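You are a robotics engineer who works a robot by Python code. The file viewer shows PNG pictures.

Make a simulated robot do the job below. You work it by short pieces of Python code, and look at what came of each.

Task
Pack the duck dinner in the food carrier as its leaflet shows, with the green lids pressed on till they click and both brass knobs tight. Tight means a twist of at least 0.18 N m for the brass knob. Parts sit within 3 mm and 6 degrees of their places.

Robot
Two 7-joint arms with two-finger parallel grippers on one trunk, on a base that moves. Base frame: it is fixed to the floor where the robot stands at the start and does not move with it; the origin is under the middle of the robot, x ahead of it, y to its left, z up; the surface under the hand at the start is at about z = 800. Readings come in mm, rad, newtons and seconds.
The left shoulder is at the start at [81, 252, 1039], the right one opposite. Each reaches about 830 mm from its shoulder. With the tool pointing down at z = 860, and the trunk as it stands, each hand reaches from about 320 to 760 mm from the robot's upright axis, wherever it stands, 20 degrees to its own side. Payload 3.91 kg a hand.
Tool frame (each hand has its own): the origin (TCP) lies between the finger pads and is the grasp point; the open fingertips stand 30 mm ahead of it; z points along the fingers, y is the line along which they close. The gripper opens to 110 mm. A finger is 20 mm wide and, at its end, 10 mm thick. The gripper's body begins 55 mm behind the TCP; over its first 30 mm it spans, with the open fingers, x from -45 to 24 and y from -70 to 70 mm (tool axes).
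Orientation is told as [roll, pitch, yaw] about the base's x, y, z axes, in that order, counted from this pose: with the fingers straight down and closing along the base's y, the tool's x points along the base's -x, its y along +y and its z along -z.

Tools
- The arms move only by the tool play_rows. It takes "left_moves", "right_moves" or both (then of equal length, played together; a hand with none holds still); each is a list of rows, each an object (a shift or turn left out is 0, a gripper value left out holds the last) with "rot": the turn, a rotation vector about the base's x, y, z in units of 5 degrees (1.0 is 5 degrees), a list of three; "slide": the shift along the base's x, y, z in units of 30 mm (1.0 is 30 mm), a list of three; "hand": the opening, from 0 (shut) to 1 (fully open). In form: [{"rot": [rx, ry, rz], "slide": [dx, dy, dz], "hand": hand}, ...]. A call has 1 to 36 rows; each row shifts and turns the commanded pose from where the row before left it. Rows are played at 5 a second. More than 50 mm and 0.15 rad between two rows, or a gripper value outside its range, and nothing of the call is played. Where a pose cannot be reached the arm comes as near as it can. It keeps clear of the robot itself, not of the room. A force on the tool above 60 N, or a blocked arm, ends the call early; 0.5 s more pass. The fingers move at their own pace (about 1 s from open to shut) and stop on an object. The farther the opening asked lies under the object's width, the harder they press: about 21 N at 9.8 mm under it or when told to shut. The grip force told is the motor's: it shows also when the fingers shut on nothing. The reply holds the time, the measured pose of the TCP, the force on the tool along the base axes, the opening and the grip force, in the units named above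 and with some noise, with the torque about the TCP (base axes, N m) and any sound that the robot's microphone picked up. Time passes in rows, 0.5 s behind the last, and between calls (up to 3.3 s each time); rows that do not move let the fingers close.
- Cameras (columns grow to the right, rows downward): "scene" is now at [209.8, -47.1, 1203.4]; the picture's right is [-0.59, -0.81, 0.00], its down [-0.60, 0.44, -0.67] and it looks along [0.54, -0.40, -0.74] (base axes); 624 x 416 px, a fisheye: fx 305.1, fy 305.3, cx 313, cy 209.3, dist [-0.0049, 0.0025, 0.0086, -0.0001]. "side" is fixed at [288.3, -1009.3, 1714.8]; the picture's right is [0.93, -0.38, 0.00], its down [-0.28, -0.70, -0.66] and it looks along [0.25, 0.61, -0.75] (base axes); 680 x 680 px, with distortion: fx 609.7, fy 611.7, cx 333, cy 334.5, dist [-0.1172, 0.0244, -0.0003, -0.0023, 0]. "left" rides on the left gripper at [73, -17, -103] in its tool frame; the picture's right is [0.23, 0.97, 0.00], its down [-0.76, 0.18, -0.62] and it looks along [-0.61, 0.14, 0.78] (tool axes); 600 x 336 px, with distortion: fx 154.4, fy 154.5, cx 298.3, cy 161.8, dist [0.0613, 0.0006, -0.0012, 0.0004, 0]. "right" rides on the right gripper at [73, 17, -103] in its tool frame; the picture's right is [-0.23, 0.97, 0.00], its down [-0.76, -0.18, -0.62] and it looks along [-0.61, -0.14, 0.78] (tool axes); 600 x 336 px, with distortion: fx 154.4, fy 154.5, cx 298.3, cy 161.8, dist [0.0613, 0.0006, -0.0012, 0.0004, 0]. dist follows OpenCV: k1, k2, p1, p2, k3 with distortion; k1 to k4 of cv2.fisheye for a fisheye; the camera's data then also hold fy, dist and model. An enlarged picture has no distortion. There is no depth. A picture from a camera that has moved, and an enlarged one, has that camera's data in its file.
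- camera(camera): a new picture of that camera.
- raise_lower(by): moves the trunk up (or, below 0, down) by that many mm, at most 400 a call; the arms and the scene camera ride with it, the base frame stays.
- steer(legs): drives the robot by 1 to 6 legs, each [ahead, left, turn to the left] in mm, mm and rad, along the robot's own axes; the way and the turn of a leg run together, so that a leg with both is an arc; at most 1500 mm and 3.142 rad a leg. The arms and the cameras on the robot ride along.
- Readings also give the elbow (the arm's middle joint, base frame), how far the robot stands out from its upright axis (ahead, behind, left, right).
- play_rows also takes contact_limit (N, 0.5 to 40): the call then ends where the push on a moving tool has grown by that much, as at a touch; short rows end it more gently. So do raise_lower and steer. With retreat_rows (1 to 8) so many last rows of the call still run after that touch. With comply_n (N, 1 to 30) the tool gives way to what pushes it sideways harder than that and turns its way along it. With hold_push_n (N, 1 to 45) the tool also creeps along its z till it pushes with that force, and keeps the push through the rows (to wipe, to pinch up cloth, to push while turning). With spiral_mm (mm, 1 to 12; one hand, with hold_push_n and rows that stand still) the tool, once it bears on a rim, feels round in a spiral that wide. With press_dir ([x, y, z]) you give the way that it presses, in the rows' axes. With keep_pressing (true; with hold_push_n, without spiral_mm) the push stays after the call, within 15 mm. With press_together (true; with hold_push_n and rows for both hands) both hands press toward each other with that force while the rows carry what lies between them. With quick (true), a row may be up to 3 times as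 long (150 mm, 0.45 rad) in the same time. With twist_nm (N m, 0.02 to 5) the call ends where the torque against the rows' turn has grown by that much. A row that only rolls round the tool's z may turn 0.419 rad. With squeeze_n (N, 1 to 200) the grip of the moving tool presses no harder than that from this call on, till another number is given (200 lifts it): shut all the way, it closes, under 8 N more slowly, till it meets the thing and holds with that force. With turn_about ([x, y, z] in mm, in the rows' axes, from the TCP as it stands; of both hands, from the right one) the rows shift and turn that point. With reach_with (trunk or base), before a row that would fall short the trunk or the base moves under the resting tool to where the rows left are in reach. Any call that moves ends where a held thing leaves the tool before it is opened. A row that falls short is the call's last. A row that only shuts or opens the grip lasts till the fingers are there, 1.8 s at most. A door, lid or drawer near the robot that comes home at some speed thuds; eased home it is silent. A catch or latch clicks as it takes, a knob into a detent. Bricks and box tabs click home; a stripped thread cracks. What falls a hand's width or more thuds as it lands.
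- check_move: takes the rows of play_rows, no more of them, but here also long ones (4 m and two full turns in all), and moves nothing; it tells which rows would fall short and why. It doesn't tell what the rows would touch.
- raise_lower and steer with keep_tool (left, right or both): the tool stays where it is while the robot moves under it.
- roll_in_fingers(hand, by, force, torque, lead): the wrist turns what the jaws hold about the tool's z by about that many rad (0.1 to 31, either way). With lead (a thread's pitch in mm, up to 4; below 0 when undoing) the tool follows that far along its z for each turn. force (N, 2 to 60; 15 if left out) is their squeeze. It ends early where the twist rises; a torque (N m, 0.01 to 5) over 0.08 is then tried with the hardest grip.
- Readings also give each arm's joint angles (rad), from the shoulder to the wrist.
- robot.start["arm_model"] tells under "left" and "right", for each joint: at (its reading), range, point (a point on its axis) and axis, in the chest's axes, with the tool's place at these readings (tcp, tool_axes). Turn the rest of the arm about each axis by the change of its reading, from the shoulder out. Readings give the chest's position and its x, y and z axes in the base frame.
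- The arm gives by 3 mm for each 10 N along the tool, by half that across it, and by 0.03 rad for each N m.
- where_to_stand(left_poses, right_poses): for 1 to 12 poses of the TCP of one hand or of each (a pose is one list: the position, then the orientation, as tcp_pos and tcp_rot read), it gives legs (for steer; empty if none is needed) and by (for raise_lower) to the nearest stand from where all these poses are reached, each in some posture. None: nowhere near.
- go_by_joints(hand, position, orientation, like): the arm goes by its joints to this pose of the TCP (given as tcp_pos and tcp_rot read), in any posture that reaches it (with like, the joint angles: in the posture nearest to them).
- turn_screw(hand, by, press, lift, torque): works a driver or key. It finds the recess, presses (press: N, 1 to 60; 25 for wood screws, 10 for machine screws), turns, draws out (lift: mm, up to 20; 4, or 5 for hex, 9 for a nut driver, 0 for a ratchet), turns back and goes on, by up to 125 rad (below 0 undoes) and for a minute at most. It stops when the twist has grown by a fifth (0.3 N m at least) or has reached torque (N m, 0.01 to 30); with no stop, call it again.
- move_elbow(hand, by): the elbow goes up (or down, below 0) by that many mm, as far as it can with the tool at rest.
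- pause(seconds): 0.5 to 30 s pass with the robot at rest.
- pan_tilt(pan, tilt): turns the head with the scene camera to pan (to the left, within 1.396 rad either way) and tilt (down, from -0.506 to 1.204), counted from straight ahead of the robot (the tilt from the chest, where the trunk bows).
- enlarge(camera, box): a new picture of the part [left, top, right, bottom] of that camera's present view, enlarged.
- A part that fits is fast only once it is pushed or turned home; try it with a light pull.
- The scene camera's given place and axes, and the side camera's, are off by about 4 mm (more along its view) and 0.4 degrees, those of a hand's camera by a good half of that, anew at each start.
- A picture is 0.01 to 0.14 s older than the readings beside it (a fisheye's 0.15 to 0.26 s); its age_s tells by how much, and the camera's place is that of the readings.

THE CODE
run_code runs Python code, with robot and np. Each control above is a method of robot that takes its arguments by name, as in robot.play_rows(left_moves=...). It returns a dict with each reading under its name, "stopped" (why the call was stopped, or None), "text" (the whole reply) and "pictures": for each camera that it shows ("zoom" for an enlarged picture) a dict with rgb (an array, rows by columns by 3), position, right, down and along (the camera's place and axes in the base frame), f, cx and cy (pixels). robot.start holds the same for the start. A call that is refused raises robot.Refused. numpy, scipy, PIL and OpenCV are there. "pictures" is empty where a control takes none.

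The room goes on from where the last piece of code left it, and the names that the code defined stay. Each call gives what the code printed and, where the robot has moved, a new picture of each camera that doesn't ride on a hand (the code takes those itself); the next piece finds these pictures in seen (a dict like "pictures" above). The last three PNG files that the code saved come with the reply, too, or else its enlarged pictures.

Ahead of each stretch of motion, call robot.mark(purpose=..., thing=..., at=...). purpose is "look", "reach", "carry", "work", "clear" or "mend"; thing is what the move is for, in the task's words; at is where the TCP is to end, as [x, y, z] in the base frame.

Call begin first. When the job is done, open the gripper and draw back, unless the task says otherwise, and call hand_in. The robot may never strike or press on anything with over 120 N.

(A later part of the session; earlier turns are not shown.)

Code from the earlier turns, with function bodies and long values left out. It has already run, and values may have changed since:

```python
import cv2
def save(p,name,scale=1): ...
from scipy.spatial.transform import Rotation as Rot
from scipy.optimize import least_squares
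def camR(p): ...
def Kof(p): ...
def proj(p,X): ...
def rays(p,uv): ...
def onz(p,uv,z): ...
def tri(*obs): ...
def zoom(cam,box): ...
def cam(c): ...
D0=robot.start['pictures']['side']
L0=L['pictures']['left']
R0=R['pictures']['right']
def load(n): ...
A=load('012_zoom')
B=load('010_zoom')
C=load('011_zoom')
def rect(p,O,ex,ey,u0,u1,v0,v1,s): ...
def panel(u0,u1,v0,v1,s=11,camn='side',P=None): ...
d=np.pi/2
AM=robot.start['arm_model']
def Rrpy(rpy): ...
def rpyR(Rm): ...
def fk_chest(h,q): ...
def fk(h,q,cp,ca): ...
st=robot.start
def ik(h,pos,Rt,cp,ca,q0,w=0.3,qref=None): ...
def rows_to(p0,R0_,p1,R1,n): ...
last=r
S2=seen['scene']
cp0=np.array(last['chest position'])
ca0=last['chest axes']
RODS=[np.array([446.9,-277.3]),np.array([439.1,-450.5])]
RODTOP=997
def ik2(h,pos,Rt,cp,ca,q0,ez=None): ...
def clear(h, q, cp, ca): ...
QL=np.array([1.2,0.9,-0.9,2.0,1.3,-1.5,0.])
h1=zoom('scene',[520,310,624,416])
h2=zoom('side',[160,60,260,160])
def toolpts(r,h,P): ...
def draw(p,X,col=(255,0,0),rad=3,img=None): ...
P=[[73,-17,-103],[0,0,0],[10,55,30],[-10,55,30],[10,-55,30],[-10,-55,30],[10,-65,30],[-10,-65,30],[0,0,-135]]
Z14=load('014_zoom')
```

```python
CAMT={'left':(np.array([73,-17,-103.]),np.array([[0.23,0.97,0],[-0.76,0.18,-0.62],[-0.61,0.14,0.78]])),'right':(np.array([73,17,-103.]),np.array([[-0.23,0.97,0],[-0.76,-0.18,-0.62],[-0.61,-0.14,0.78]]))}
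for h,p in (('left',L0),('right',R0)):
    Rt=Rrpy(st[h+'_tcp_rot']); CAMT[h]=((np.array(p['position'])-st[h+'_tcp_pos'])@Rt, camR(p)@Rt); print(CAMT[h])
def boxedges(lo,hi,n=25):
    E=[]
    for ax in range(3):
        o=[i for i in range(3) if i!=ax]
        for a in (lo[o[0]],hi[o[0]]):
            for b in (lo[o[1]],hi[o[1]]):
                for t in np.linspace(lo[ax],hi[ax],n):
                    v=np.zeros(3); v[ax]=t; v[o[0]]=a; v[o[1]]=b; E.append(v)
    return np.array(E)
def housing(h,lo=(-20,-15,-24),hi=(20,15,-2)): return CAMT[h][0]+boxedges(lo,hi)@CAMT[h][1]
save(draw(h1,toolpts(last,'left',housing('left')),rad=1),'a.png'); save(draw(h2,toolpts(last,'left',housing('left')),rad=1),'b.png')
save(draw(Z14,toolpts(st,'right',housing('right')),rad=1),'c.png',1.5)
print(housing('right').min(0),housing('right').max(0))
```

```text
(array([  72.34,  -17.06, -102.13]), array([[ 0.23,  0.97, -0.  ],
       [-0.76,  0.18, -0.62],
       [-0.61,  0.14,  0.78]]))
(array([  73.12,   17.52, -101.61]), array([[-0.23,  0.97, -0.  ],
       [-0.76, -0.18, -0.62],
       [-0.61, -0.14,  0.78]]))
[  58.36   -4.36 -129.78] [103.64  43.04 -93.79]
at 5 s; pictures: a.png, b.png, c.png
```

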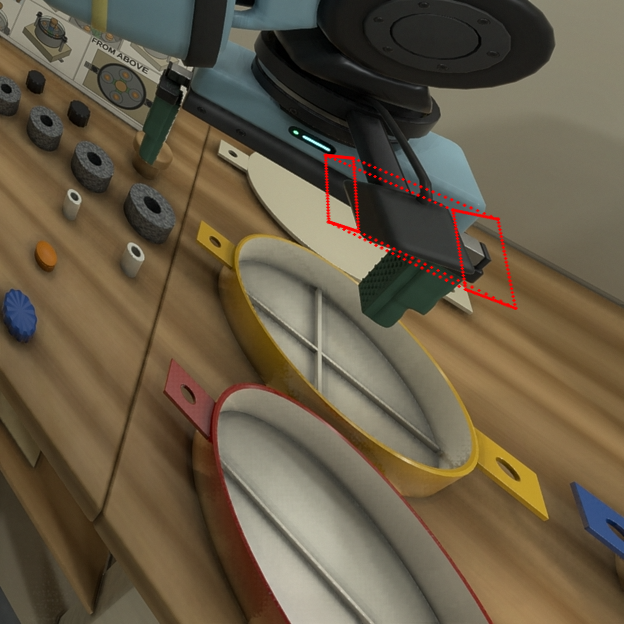

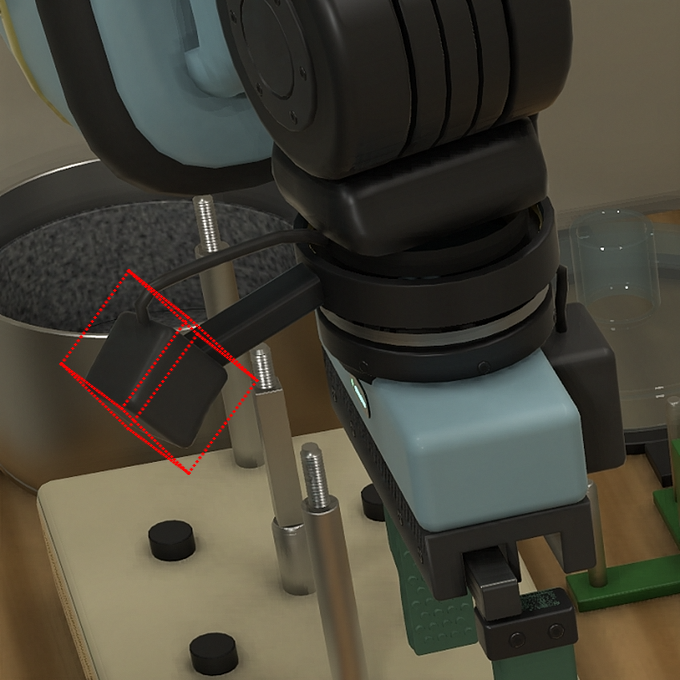

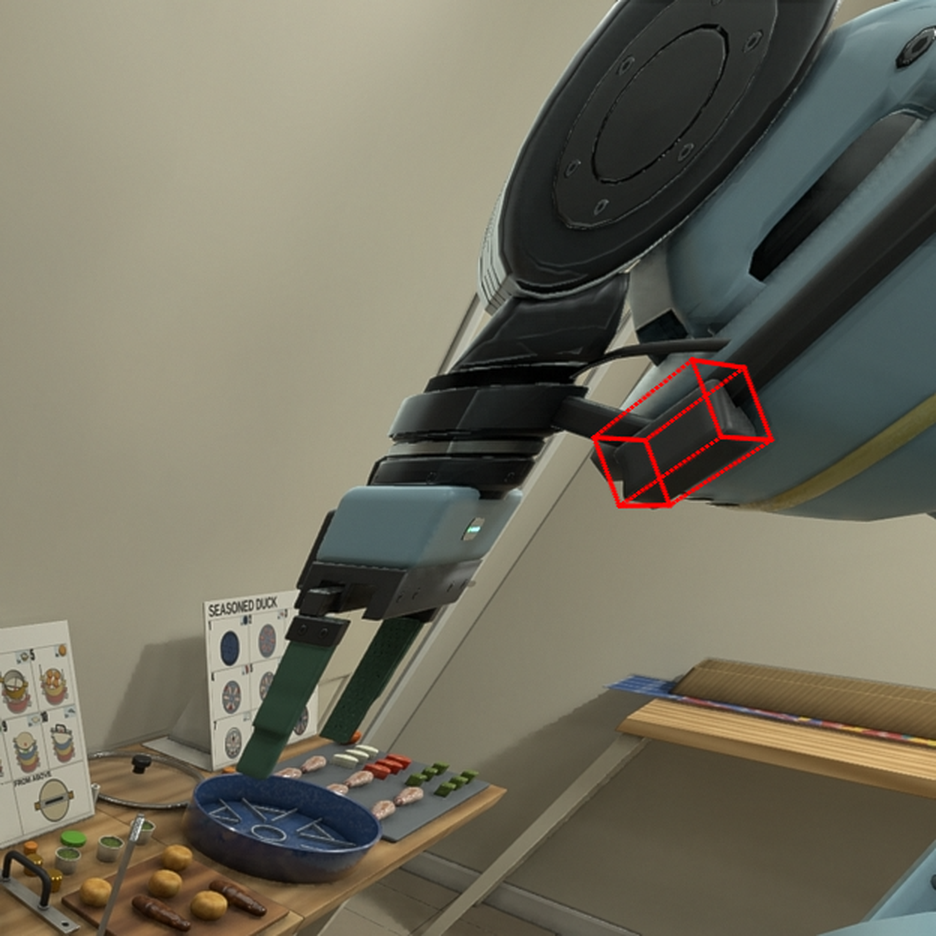

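```python
print(S2['along'],S2['position'])
robot.mark(purpose='reach',thing='red pot',at=[390,-113,860])
r=robot.steer(legs=[[50,-280,0]])
print(r['stopped'],r['robot x, y, heading'])
r=robot.pan_tilt(pan=-0.1,tilt=1.05)
print(r['text']); last=r
```

```text
[ 0.62  0.7  -0.34] [ 146.6   70.7 1410.8]
None [45.3, -282.8, 0.002]
time_s: 10.0
left_tcp_pos: [539.1, -291.0, 1077.1]
left_tcp_rot: [0.0, 0.001, 0.004]
left_contact_force: [0.3, -0.3, -0.3]
left_moment: [-0.01, -0.03, 0.01]
left_width: 109.9
left_grip_force: 0.1
left_joint angles: [1.972, 0.161, -1.4, 1.457, 1.592, -1.752, 1.304]
left_elbow: [429.2, -9.2, 1211.3]
right_tcp_pos: [401.1, -753.8, 1103.5]
right_tcp_rot: [-0.002, -0.001, 0.001]
right_contact_force: [0.4, 1.0, 1.0]
right_moment: [0.03, 0.02, -0.02]
right_width: 110.0
right_grip_force: 0.1
right_joint angles: [0.574, 1.73, 0.002, 2.04, 1.808, -1.691, 0.466]
right_elbow: [116.2, -866.3, 1253.1]
trunk travel left (down, up): [-450.0, 65.0]
robot x, y, heading: [45.3, -282.9, 0.002]
stands out: [535.0, 280.0, 342.0, 651.0]
chest position: [77.7, -283.7, 1199.3]
chest axes: [[0.9358, 0.0014, -0.3526], [-0.0015, 1.0, 0.0], [0.3526, 0.0005, 0.9358]]
head pan, tilt: [-0.101, 1.051]
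at 10 s; pictures: scene, side
```

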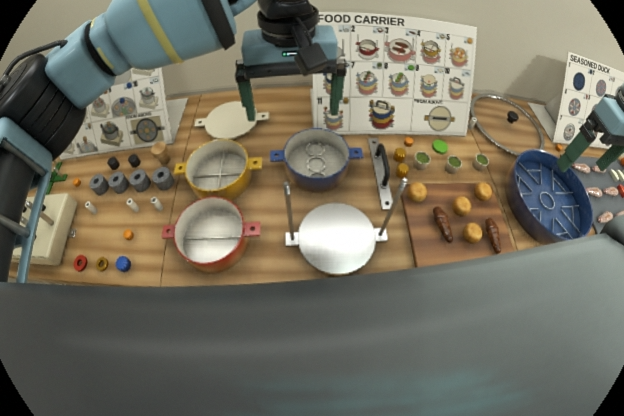

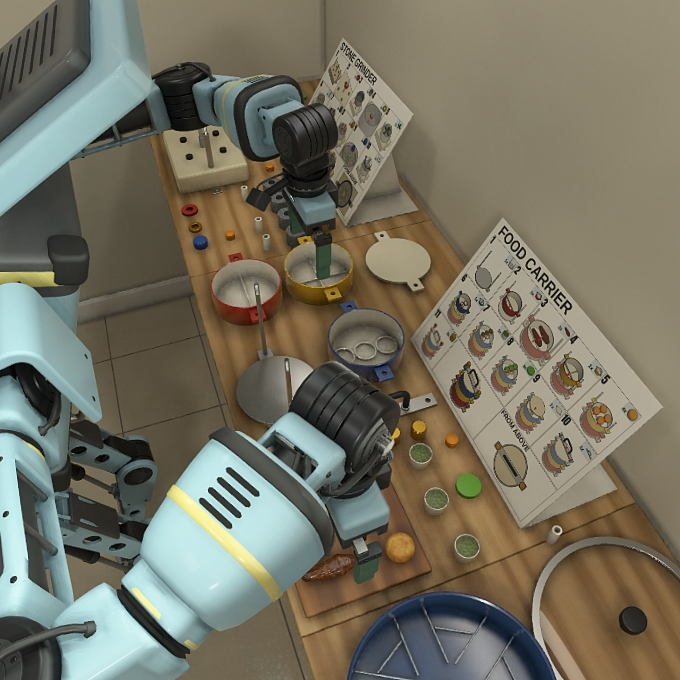

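```python
S3=seen['scene']; L3=cam('left'); R3=cam('right'); st3=last
save(L3,'l.png',2); save(R3,'r.png',2)
def zat(c,X,half,base=None):
    base=base or cam(c); u,v=proj(base,X)[0]; H,W=base['rgb'].shape[:2]
    hw=half; hh=half*(0.56 if c in('left','right') else 1)
    u=np.clip(u,hw,W-hw); v=np.clip(v,hh,H-hh)
    z=zoom(c,[round(u-hw),round(v-hh),round(u+hw),round(v+hh)]); z['cam']=c; return z
V={}
V['s_red']=zat('scene',[461,-116,846],56,S3); V['s_yel']=zat('scene',[617,-122,846],52,S3); V['s_blu']=zat('scene',[626,-342,846],52,S3); V['s_car']=zat('scene',[443,-364,880],66,S3)
V['s_cov']=zat('scene',[800,-135,813],52,S3); V['s_bar']=zat('scene',[620,-560,813],56,S3); V['s_food']=zat('scene',[460,-640,825],56,S3)
def sheet(ims,name,cols=2):
    ims=[i['rgb'] if isinstance(i,dict) else i for i in ims]
    H=max(i.shape[0] for i in ims); W=max(i.shape[1] for i in ims); rows=-(-len(ims)//cols)
    o=np.zeros((H*rows,W*cols,3),np.uint8)
    for k,i in enumerate(ims): o[H*(k//cols):H*(k//cols)+i.shape[0],W*(k%cols):W*(k%cols)+i.shape[1]]=i
    save(o,name)
sheet([V['s_red'],V['s_car'],V['s_bar'],V['s_food']],'s.png')
```

```text
at 10 s; pictures: l.png, r.png, s.png
```

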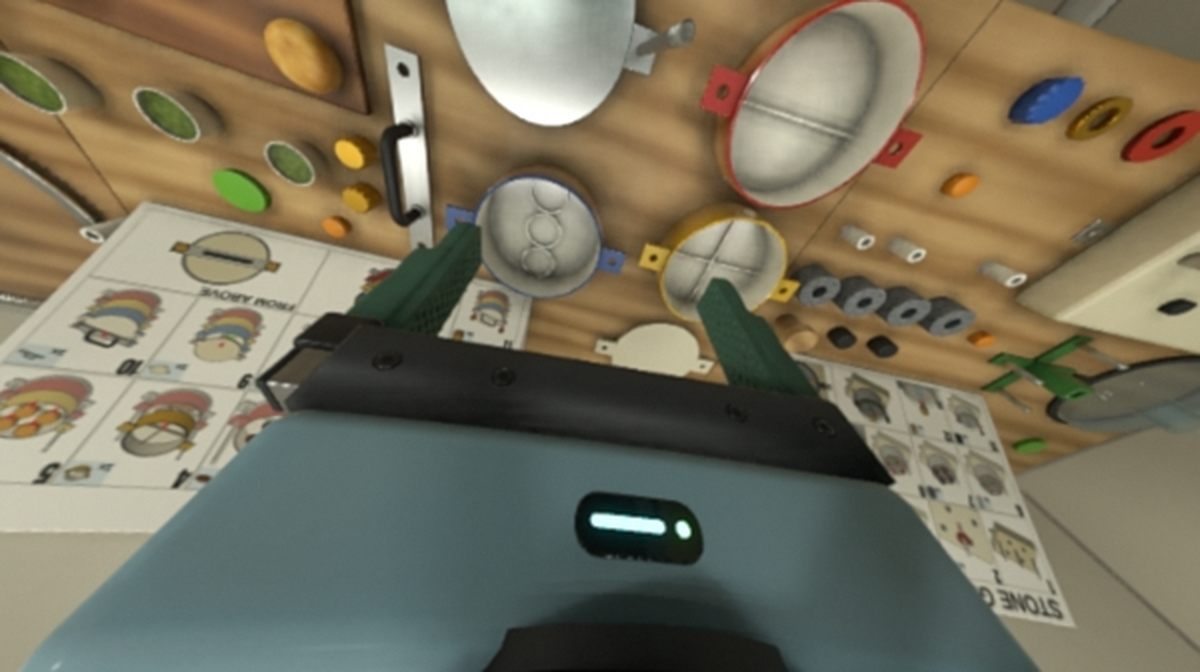

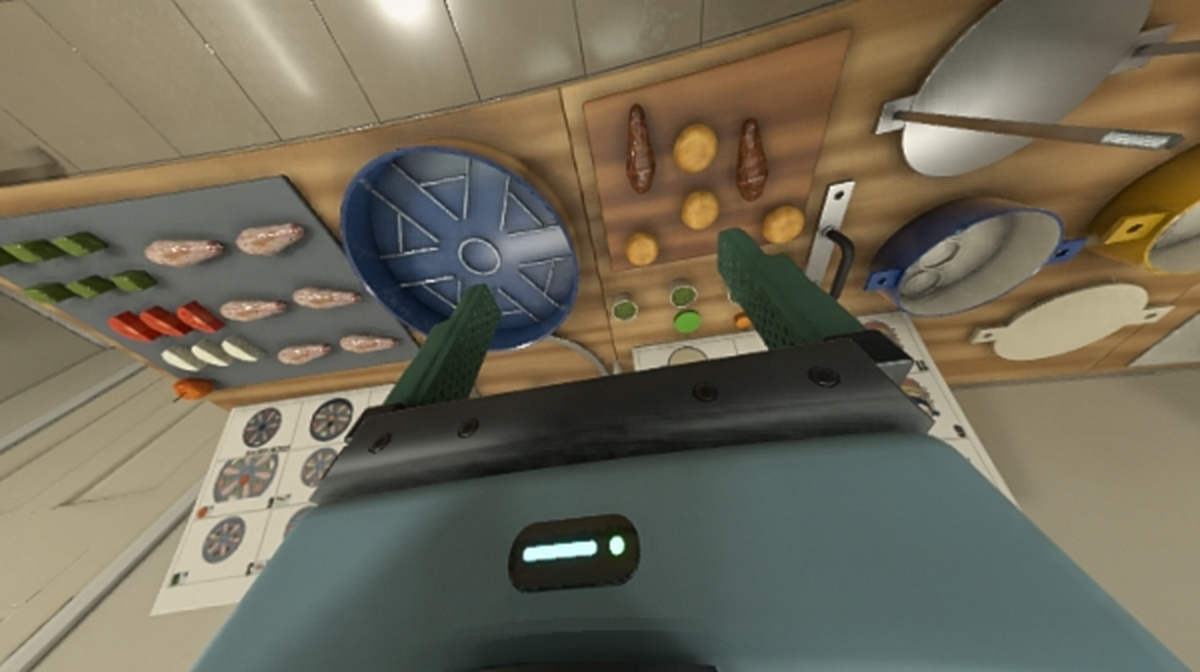

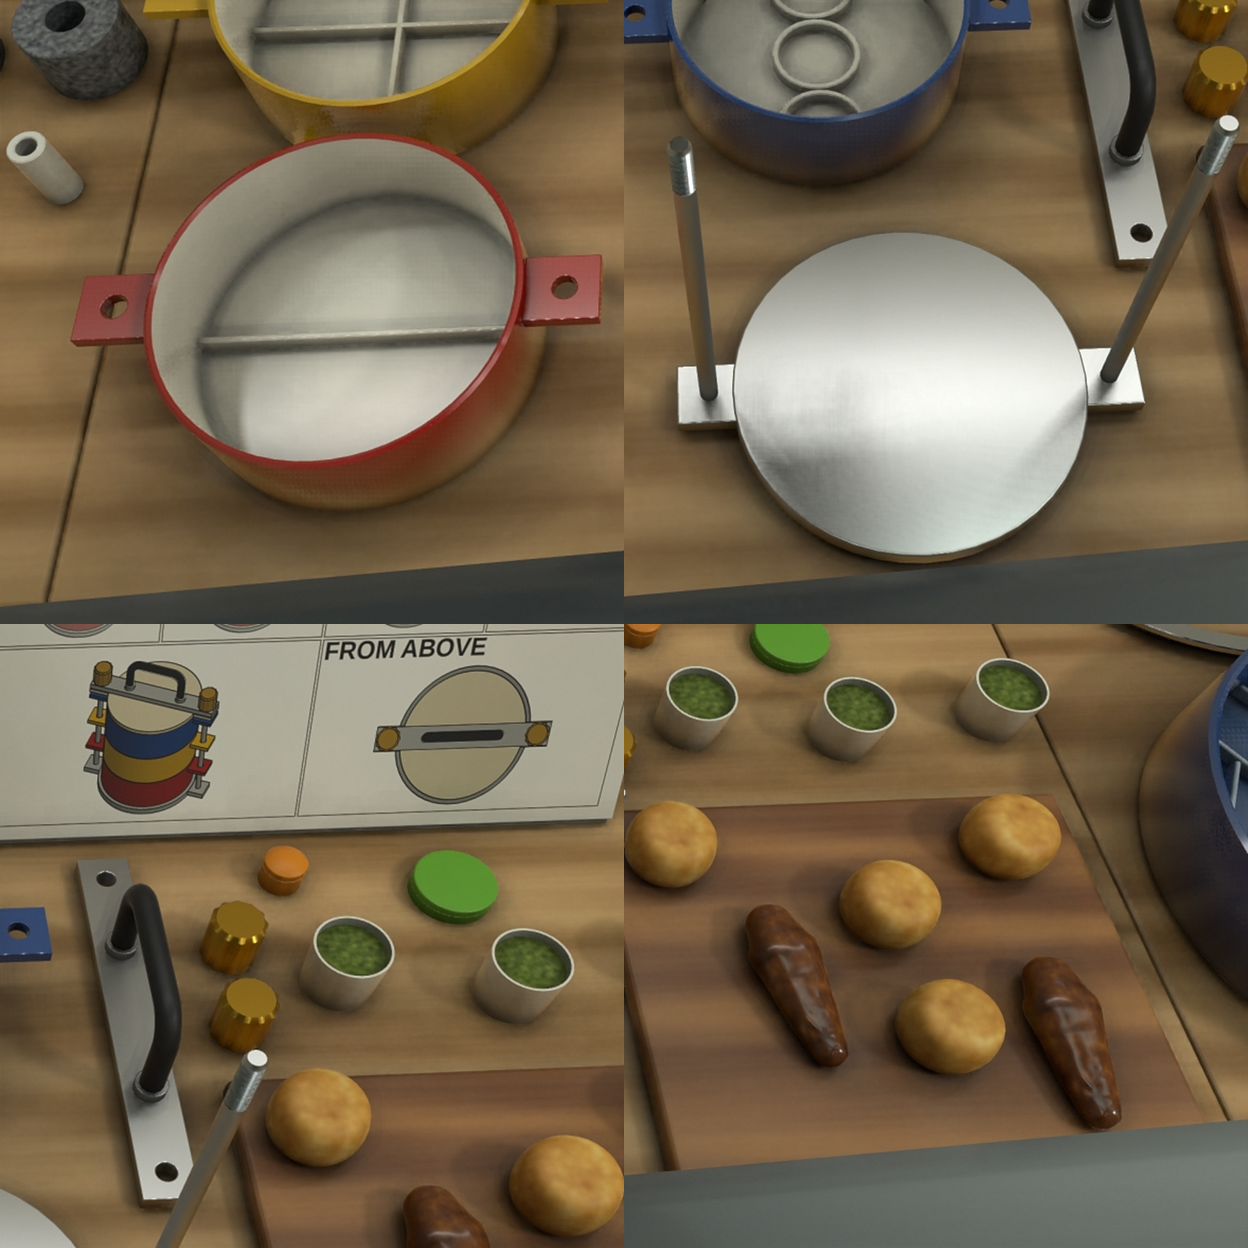

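```python
a=zat('scene',[670,-665,806],20,S3); b=zat('side',[670,-665,806],25,D0); c=zat('side',[855,655,806],20,D0); e=zat('scene',[615,-540,815],20,S3)
sheet([a,b,c,e],'s.png')
V['d_red']=zat('side',[461,-116,846],57,D0); V['d_yel']=zat('side',[617,-122,846],57,D0); V['d_blu']=zat('side',[626,-342,846],57,D0); V['d_cov']=zat('side',[800,-135,813],57,D0); V['d_cup']=zat('side',[620,-670,820],70,D0)
V['l_red']=zat('left',[461,-116,846],90,L3); V['l_yel']=zat('left',[617,-122,846],55,L3); V['l_blu']=zat('left',[626,-342,846],60,L3); V['l_cov']=zat('left',[800,-135,813],50,L3); V['l_bar']=zat('left',[600,-540,805],100,L3);V['l_car']=zat('left',[443,-330,810],80,L3)
V['r_bar']=zat('right',[560,-500,805],70,R3); V['r_blu']=zat('right',[626,-342,846],80,R3); V['r_food']=zat('right',[480,-650,825],90,R3); V['r_car']=zat('right',[443,-400,850],110,R3); V['r_cov']=zat('right',[800,-135,813],60,R3)
sheet([V[k] for k in ('l_red','l_yel','l_blu','l_cov','l_bar','l_car')],'l.png'); sheet([V[k] for k in ('r_bar','r_blu','r_food','r_car','r_cov')],'r.png')
```

```text
at 10 s; pictures: s.png, l.png, r.png
```

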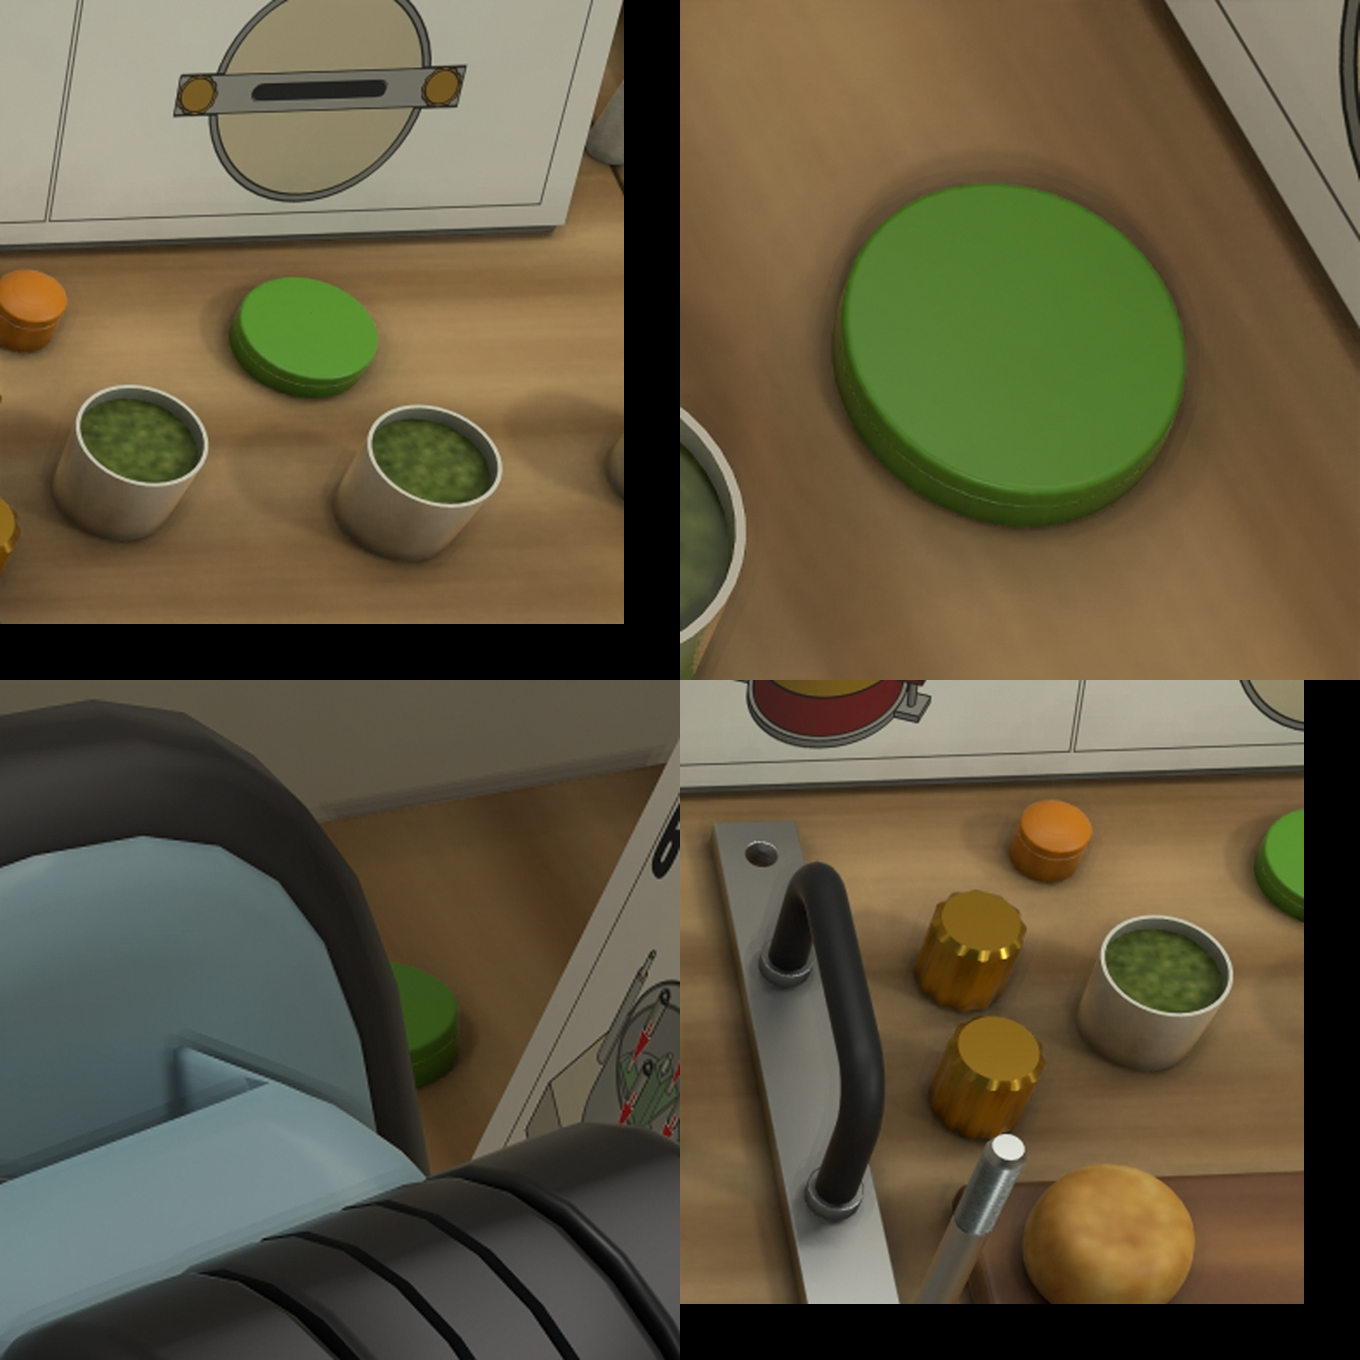

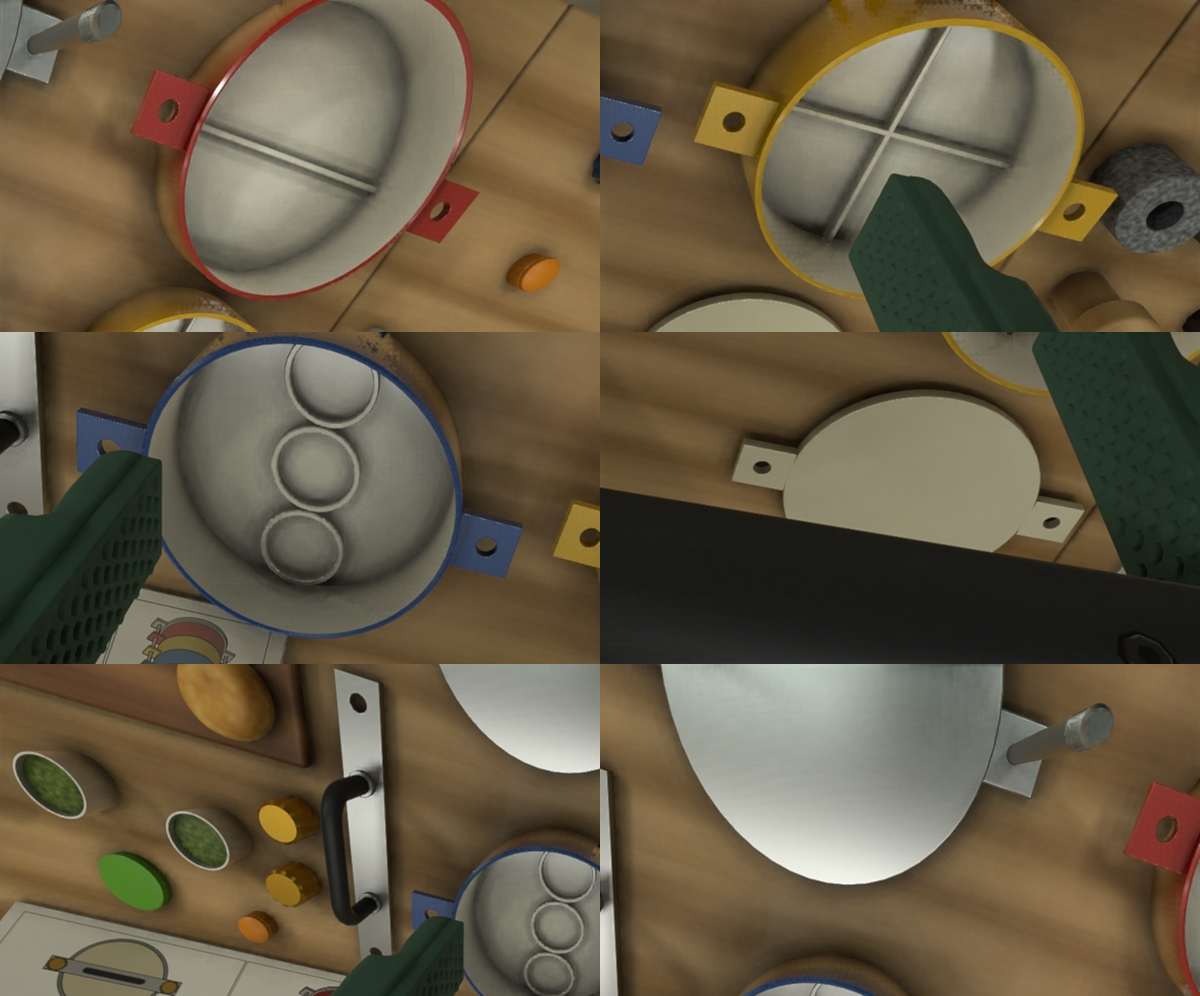

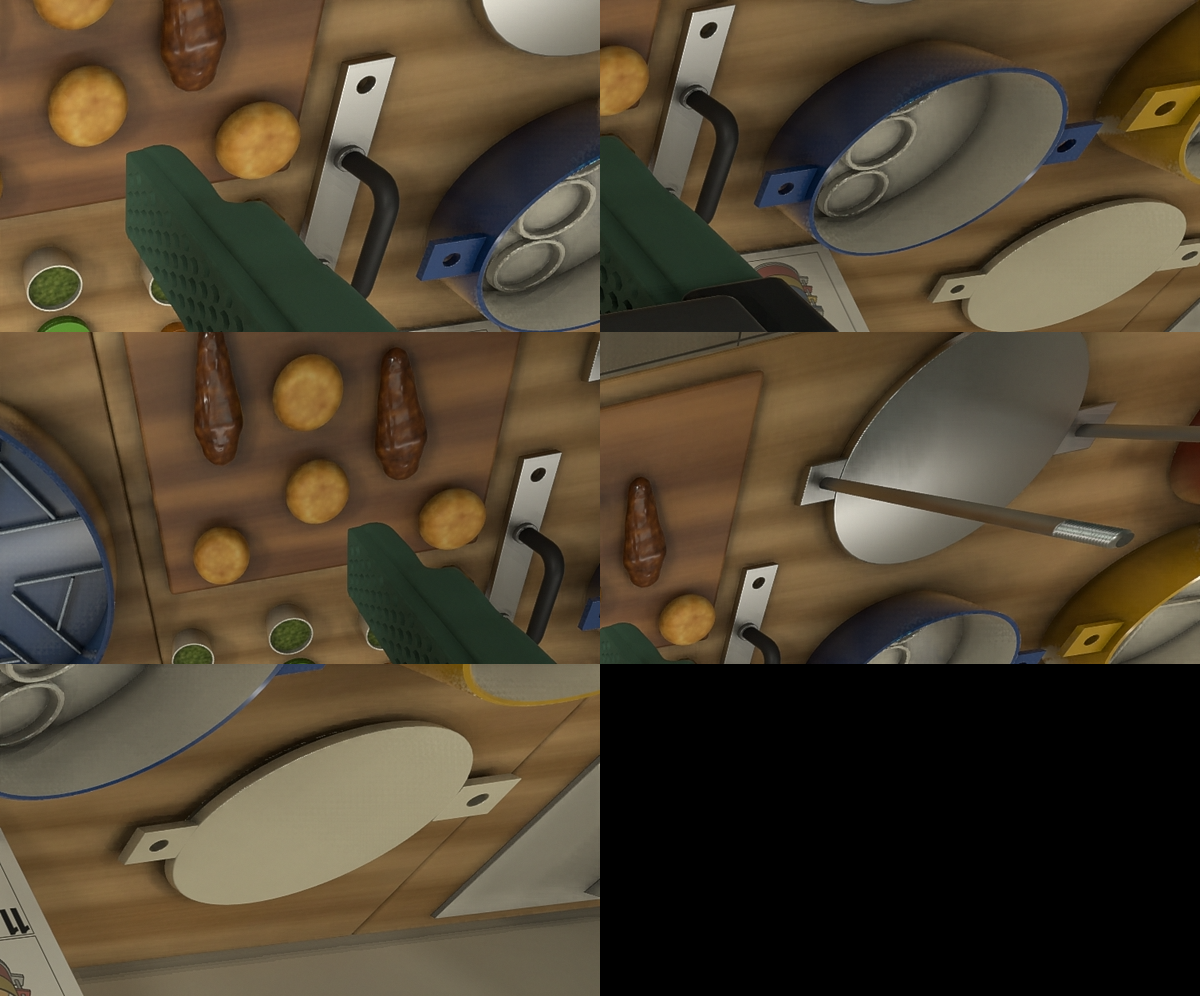

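```python
from scipy.ndimage import map_coordinates, gaussian_filter
CORR={c:np.zeros(6) for c in ('scene','side','left','right')}
def corr(p,c=None,extra=None):
    c=c or p['cam']; x=CORR[c] if extra is None else extra; Rc=camR(p)
    q=dict(p); q['position']=np.array(p['position'])+x[:3]@Rc
    Rn=Rot.from_rotvec(x[3:]).as_matrix().T@Rc; q['right'],q['down'],q['along']=Rn; q['cam']=c; return q
def circ(c,r,n=72,a0=0,a1=2*np.pi,Rm=None):
    t=np.linspace(a0,a1,n,endpoint=False); P=np.c_[r*np.cos(t),r*np.sin(t),0*t]
    return np.array(c)+(P if Rm is None else P@Rm.T)
def lab(p):
    if 'lab' not in p:
        l=cv2.cvtColor(p['rgb'].astype(np.float32)/255,cv2.COLOR_RGB2Lab); p['lab']=np.stack([gaussian_filter(l[...,i],0.8) for i in range(3)],-1)
    return p['lab']
def samp(img,uv): return np.stack([map_coordinates(img[...,i],[uv[...,1],uv[...,0]],order=1,mode='nearest') for i in range(img.shape[-1])],-1)
def normals(uv):
    t=np.gradient(uv,axis=0); n=np.c_[t[:,1],-t[:,0]]; n/=np.linalg.norm(n,axis=1)[:,None]
    if np.mean(np.sum(n*(uv-uv.mean(0)),1))<0: n=-n
    return n
def edge_score(img,uv,n,mode):
    a=samp(img,uv+n*1.0); b=samp(img,uv-n*1.0)   # a outside, b inside
    if mode=='any': return np.linalg.norm(a-b,axis=-1)
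    if mode=='chroma_out': return np.hypot(a[...,1],a[...,2]-5)-np.hypot(b[...,1],b[...,2]-5)
    if mode=='bright_in': return b[...,0]-a[...,0]
    if mode=='dark_in': return a[...,0]-b[...,0]
    return (a-b)@np.array(mode,float)/np.linalg.norm(mode)
def find_edges(p,X,mode='any',coarse=14,fine=3,thr=3):
    img=lab(p); q=corr(p); uv=proj(q,X); n=normals(uv); H,W=img.shape[:2]
    sh=np.zeros(2)
    if coarse:
        g=np.arange(-coarse,coarse+1,1.); G=np.stack(np.meshgrid(g,g),-1).reshape(-1,2)
        sc=np.sqrt(np.clip(edge_score(img,uv[None]+G[:,None],n[None],mode),0,25)).mean(1); sh=G[np.argmax(sc)]
    s=np.arange(-fine,fine+.01,.25); pts=uv[:,None]+sh+s[None,:,None]*n[:,None]
    e=edge_score(img,pts,n[:,None],mode); k=np.argmax(e,1); ok=(k>0)&(k<len(s)-1)&(e.max(1)>thr)
    kk=np.clip(k,1,len(s)-2); i=np.arange(len(k)); y0,y1,y2=e[i,kk-1],e[i,kk],e[i,kk+1]
    ds=0.25*0.5*(y0-y2)/np.minimum(y0-2*y1+y2,-1e-6); E=uv+sh+(s[kk]+np.clip(ds,-.25,.25))[:,None]*n
    ok&=(E[:,0]>3)&(E[:,0]<W-4)&(E[:,1]>3)&(E[:,1]<H-4)
    return E[ok]
def dots(img,E,col=(0,255,0),rad=1):
    for u,v in E: cv2.circle(img,(int(round(u*16)),int(round(v*16))),int(rad*16),col,-1,cv2.LINE_AA,4)
    return img
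for k,v in (('A',A),): V['A']=A; A['cam']='scene'
V['B']=B; B['cam']='side'; V['C']=C; C['cam']='side'
F={'redL':[465.5,-29.4,846,5],'redR':[457.1,-203.1,846,5],'yelL':[620.7,-34.9,846,5],'yelR':[613.2,-209.6,846,5],'bluL':[629.9,-255.7,846,5],'bluR':[622.9,-428.9,846,5],'covL':[801.1,-48.1,813.5,5],'covR':[798,-221.1,813.5,5],'barN':[511.6,-481.2,804,5],'barF':[686,-488,804,5],
'red':[461.3,-116.2,850,68],'yel':[617,-122.2,850,68],'blu':[626.4,-342.3,850,68]}
for k in ['s_red','d_red','l_red','s_car']:
    V[k]['o']=draw(V[k],np.vstack([circ(f[:3],f[3],24 if f[3]<10 else 90) for f in F.values()]+[[[446.9,-277.5,996.7],[439.4,-450,995]]]),col=(0,255,0),rad=1)
sheet([V[k]['o'] for k in ['s_red','d_red','l_red','s_car']],'s.png')
```

```text
at 10 s; pictures: s.png
```

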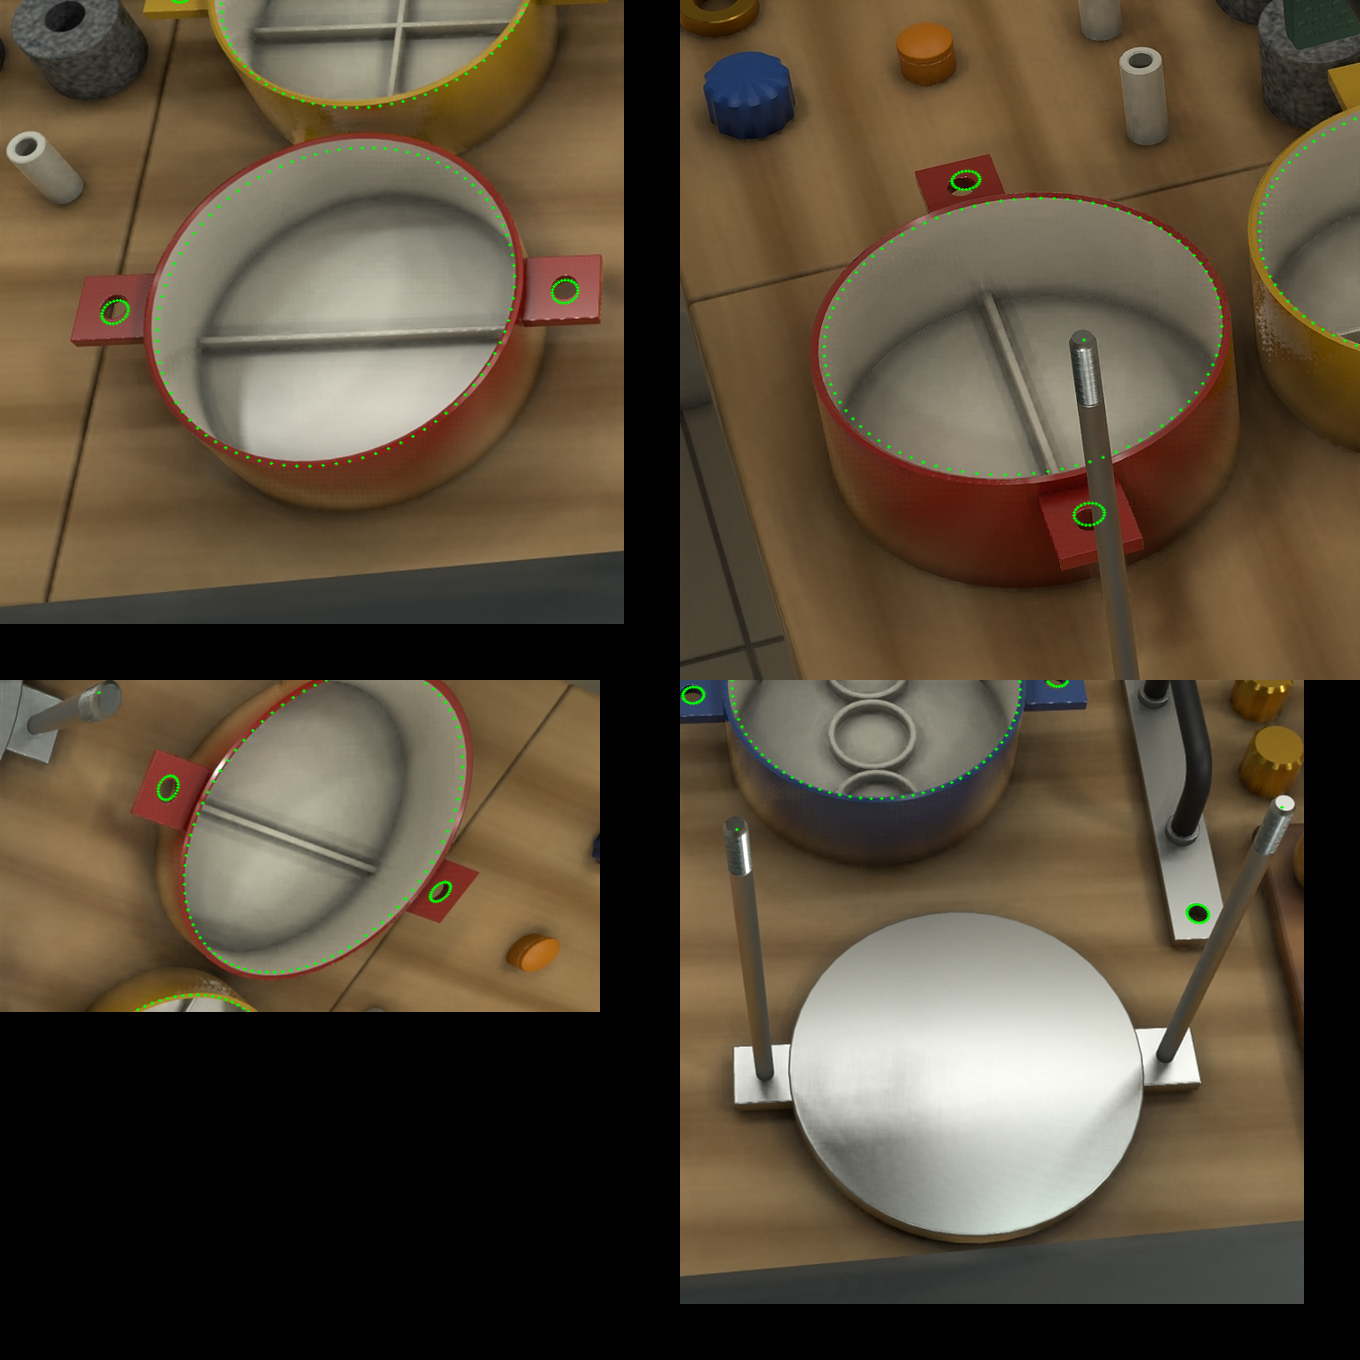

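```python
L0['cam']='left'; R0['cam']='right'; V['L0']=L0; V['R0']=R0
VIS={'s_red':'red redL redR','s_yel':'yel yelL yelR','s_blu':'blu bluL bluR','s_cov':'covL covR','s_bar':'barN barF','A':'red yel blu redL redR yelL yelR bluL covL covR barN',
'B':'yel blu yelL yelR bluL bluR covL covR barN barF','d_red':'red redL','d_blu':'blu bluL bluR','d_cov':'covL covR','l_red':'red redL redR','l_yel':'yel yelL yelR bluL','l_blu':'blu bluL','l_cov':'covL covR','l_bar':'barN',
'r_bar':'barN bluR','r_blu':'blu bluL bluR yelR covR barN','r_cov':'covL covR','L0':'red blu','R0':'red'}
POSE={k:(k[0]+'3') for k in VIS}; POSE.update(A='s0',B='d',d_red='d',d_blu='d',d_cov='d',L0='l0',R0='r0')
MODE={}
def collect(views,coarse=8,fine=2.5):
    O={}
    for k in views:
        for f in VIS[k].split():
            c=F[f]; big=c[3]>10
            O[k,f]=find_edges(V[k],circ(c[:3],c[3],90 if big else 24),MODE.get(f,'chroma_out' if big else 'dark_in'),coarse,fine+(1 if big else 0))
    return O
PTS=[]   # (view, name, uv) point observations
FP={}    # name -> xyz
KNOWN=[] # (view, xyz, uv, sigma_px)
def ba(O,verbose=True):
    fn=sorted({f for _,f in O}); cn=list(CORR); pn=sorted({POSE[k] for k,_ in O}|{POSE[k] for k,_,_ in PTS}|{POSE[k[0]] for k in KNOWN}); qn=sorted({n for _,n,_ in PTS})
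    x0=np.r_[np.concatenate([CORR[c] for c in cn]),np.concatenate([F[f] for f in fn]),np.zeros(6*len(pn)),np.concatenate([FP[n] for n in qn]) if qn else []]
    i1=24; i2=i1+4*len(fn); i3=i2+6*len(pn)
    loc={key:rays(V[key[0]],E)@camR(V[key[0]]).T for key,E in O.items() if len(E)>4}
    Rc={k:camR(V[k]) for k in V}
    def res(x,split=False):
        out={}; cams={}
        def getc(k):
            if k not in cams:
                j=cn.index(V[k]['cam']); e=x[6*j:6*j+6]+x[i2+6*pn.index(POSE[k]):][:6]
                cams[k]=(np.array(V[k]['position'])+e[:3]@Rc[k],Rot.from_rotvec(e[3:]).as_matrix().T@Rc[k],e)
            return cams[k]
        for (k,f),dl in loc.items():
            o,Rn,_=getc(k); dw=dl@Rn; c=x[i1+4*fn.index(f):][:4]; t=(c[2]-o[2])/dw[:,2]; X=o+dw*t[:,None]
            sg=max(0.2,0.4*t.mean()/V[k]['f'])*np.sqrt(len(dl)/6)
            out[k,f]=(np.hypot(X[:,0]-c[0],X[:,1]-c[1])-c[3],sg)
        for k,n,uv in PTS:
            q=corr(V[k],extra=getc(k)[2]); X=x[i3+3*qn.index(n):][:3]; s=np.linalg.norm(X-q['position'])/q['f']
            out[k,n]=((proj(q,X)[0]-uv)*s,max(0.2,0.8*s))
        for j,(k,X,uv,sg) in enumerate(KNOWN):
            q=corr(V[k],extra=getc(k)[2]); s=np.linalg.norm(np.array(X)-q['position'])/q['f']
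            out[k,j]=((proj(q,X)[0]-uv)*s,sg)
        if split: return out
        pr=[x[6*j:6*j+6]/(np.r_[[3,3,4],[0.005]*3] if c in('scene','side') else np.r_[[1.7,1.7,2.2],[0.003]*3]) for j,c in enumerate(cn)]
        pp=[x[i2+6*j:][:6]/(np.r_[[1e-3]*3,[1e-6]*3] if n=='d' else np.r_[[0.2]*3,[0.0006]*3]) for j,n in enumerate(pn)]
        r=np.concatenate([a/s for a,s in out.values()]); 
        r=np.concatenate([np.sign(a)*np.sqrt(2*0.4**2*np.log1p((a/0.4)**2/2))/s if isinstance(k[1],str) and k[1] in fn else a/s for k,(a,s) in out.items()])
        return np.r_[r,np.concatenate(pr),np.concatenate(pp)]
    sc=np.r_[np.tile([1,1,1,.002,.002,.002],4),np.ones(4*len(fn)),np.tile([.2,.2,.2,.0005,.0005,.0005],len(pn)),np.ones(3*len(qn))]
    s=least_squares(res,x0,x_scale=sc,max_nfev=25); x=s.x
    sd=np.sqrt(np.diag(np.linalg.pinv(s.jac.T@s.jac)))
    for j,c in enumerate(cn):
        CORR[c]=x[6*j:6*j+6]
        if verbose: print(c,CORR[c][:3],np.degrees(CORR[c][3:]),'sd',sd[6*j:6*j+3],np.degrees(sd[6*j+3:6*j+6]))
    for j,f in enumerate(fn):
        F[f]=x[i1+4*j:][:4].copy()
        if verbose: print(f,F[f],sd[i1+4*j:][:4])
    for j,n in enumerate(qn):
        FP[n]=x[i3+3*j:][:3].copy()
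        if verbose: print(n,FP[n],sd[i3+3*j:][:3])
    if verbose: print({f'{k[0]}:{k[1]}':round(float(np.median(np.abs(a))),2) for k,(a,s_) in res(x,True).items()}); print({n:np.r_[x[i2+6*j:][:3],1000*x[i2+6*j+3:][:3]].round(1).tolist() for j,n in enumerate(pn)})
import time; t=time.time()
O=collect(VIS); ba(O,False); O=collect(VIS,0,2); ba(O); print(time.time()-t)
def show(views,O,name,cols=2):
    ims=[]
    for k in views:
        im=V[k]['rgb'].copy()
        for (kk,f),E in O.items():
            if kk==k: dots(im,E,(0,255,0),0.9)
        ims.append(im)
    sheet(ims,name,cols)
show(['s_red','s_yel','d_red','d_blu'],O,'a.png'); show(['l_red','l_yel','l_blu','l_cov','r_blu','r_bar'],O,'b.png')
```

```text
scene [-2.63  1.6   1.26] [ 0.18  0.21 -0.64] sd [0.95 0.98 1.36] [0.06 0.07 0.07]
side [-2.28 -1.16  5.06] [0.02 0.13 0.07] sd [1.37 1.31 2.01] [0.06 0.07 0.07]
left [-0.72  1.16 -0.21] [ 0.1  -0.04 -0.1 ] sd [0.77 0.98 1.03] [0.06 0.07 0.07]
right [-2.98  0.7  -0.51] [-0.06  0.05  0.23] sd [1.1  1.03 1.22] [0.08 0.08 0.08]
barF [ 686.2  -486.66  807.08    4.9 ] [0.86 0.86 1.35 0.07]
barN [ 512.77 -479.9   807.09    5.01] [0.79 0.82 1.31 0.05]
blu [ 628.22 -339.66  850.98   68.9 ] [0.79 0.79 1.29 0.14]
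bluL [ 631.61 -252.93  844.65    5.01] [0.81 0.81 1.31 0.06]
bluR [ 624.7  -426.51  844.96    5.02] [0.8  0.8  1.29 0.05]
covL [803.79 -44.45 810.26   4.83] [1.06 1.07 1.46 0.05]
covR [ 800.32 -218.13  810.58    4.87] [0.98 0.91 1.4  0.05]
red [ 462.16 -115.98  850.55   68.94] [0.85 0.89 1.3  0.14]
redL [465.56 -29.24 843.98   5.11] [0.9  0.98 1.34 0.07]
redR [ 458.73 -202.82  844.26    5.16] [0.81 0.83 1.3  0.07]
yel [ 619.   -119.52  850.64   68.77] [0.86 0.9  1.33 0.15]
yelL [622.33 -32.9  844.49   4.86] [0.91 1.   1.37 0.05]
yelR [ 615.48 -206.31  844.76    4.9 ] [0.82 0.83 1.32 0.05]
{'s_red:red': 0.05, 's_red:redL': 0.11, 's_red:redR': 0.09, 's_yel:yel': 0.08, 's_yel:yelL': 0.08, 's_yel:yelR': 0.11, 's_blu:blu': 0.07, 's_blu:bluL': 0.09, 's_blu:bluR': 0.09, 's_cov:covL': 0.07, 's_cov:covR': 0.06, 's_bar:barN': 0.04, 's_bar:barF': 0.09, 'A:red': 0.16, 'A:yel': 0.22, 'A:blu': 0.27, 'A:redL': 0.11, 'A:redR': 0.09, 'A:yelL': 0.23, 'A:yelR': 0.39, 'A:bluL': 0.42, 'A:covL': 0.31, 'A:covR': 0.53, 'A:barN': 0.74, 'B:yel': 0.16, 'B:blu': 0.08, 'B:yelL': 0.12, 'B:yelR': 0.11, 'B:bluL': 0.16, 'B:bluR': 0.14, 'B:covL': 0.2, 'B:covR': 0.17, 'B:barN': 0.15, 'B:barF': 0.12, 'd_red:red': 0.07, 'd_red:redL': 0.11, 'd_blu:blu': 0.06, 'd_blu:bluL': 0.1, 'd_blu:bluR': 0.15, 'd_cov:covL': 0.15, 'd_cov:covR': 0.12, 'l_red:red': 0.13, 'l_red:redL': 0.11, 'l_red:redR': 0.1, 'l_yel:yel': 0.08, 'l_yel:yelL': 0.05, 'l_yel:yelR': 0.06, 'l_yel:bluL': 0.13, 'l_blu:blu': 0.07, 'l_blu:bluL': 0.09, 'l_cov:covL': 0.11, 'l_cov:covR': 0.1, 'l_bar:barN': 0.13, 'r_bar:barN': 0.08, 'r_bar:bluR': 0.19, 'r_blu:blu': 0.09, 'r_blu:bluL': 0.29, 'r_blu:bluR': 0.35, 'r_blu:yelR': 0.1, 'r_blu:covR': 0.13, 'r_blu:barN': 0.1, 'r_cov:covL': 0.11, 'r_cov:covR': 0.11, 'L0:red': 1.3, 'L0:blu': 1.86, 'R0:red': 0.61}
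{'d': [-0.0, -0.0, 0.0, 0.0, 0.0, 0.0], 'l0': [-0.0, 0.0, -0.0, 0.0, -0.1, -0.1], 'l3': [0.0, 0.0, 0.0, 0.1, 0.1, -0.0], 'r0': [0.0, -0.0, -0.0, 0.0, 0.1, -0.0], 'r3': [-0.0, 0.0, 0.0, -0.1, -0.0, 0.2], 's0': [0.0, 0.0, -0.0, -0.2, 0.2, 0.1], 's3': [-0.0, -0.0, 0.0, 0.2, -0.1, -0.3]}
31.402357816696167
at 10 s; pictures: a.png, b.png
```

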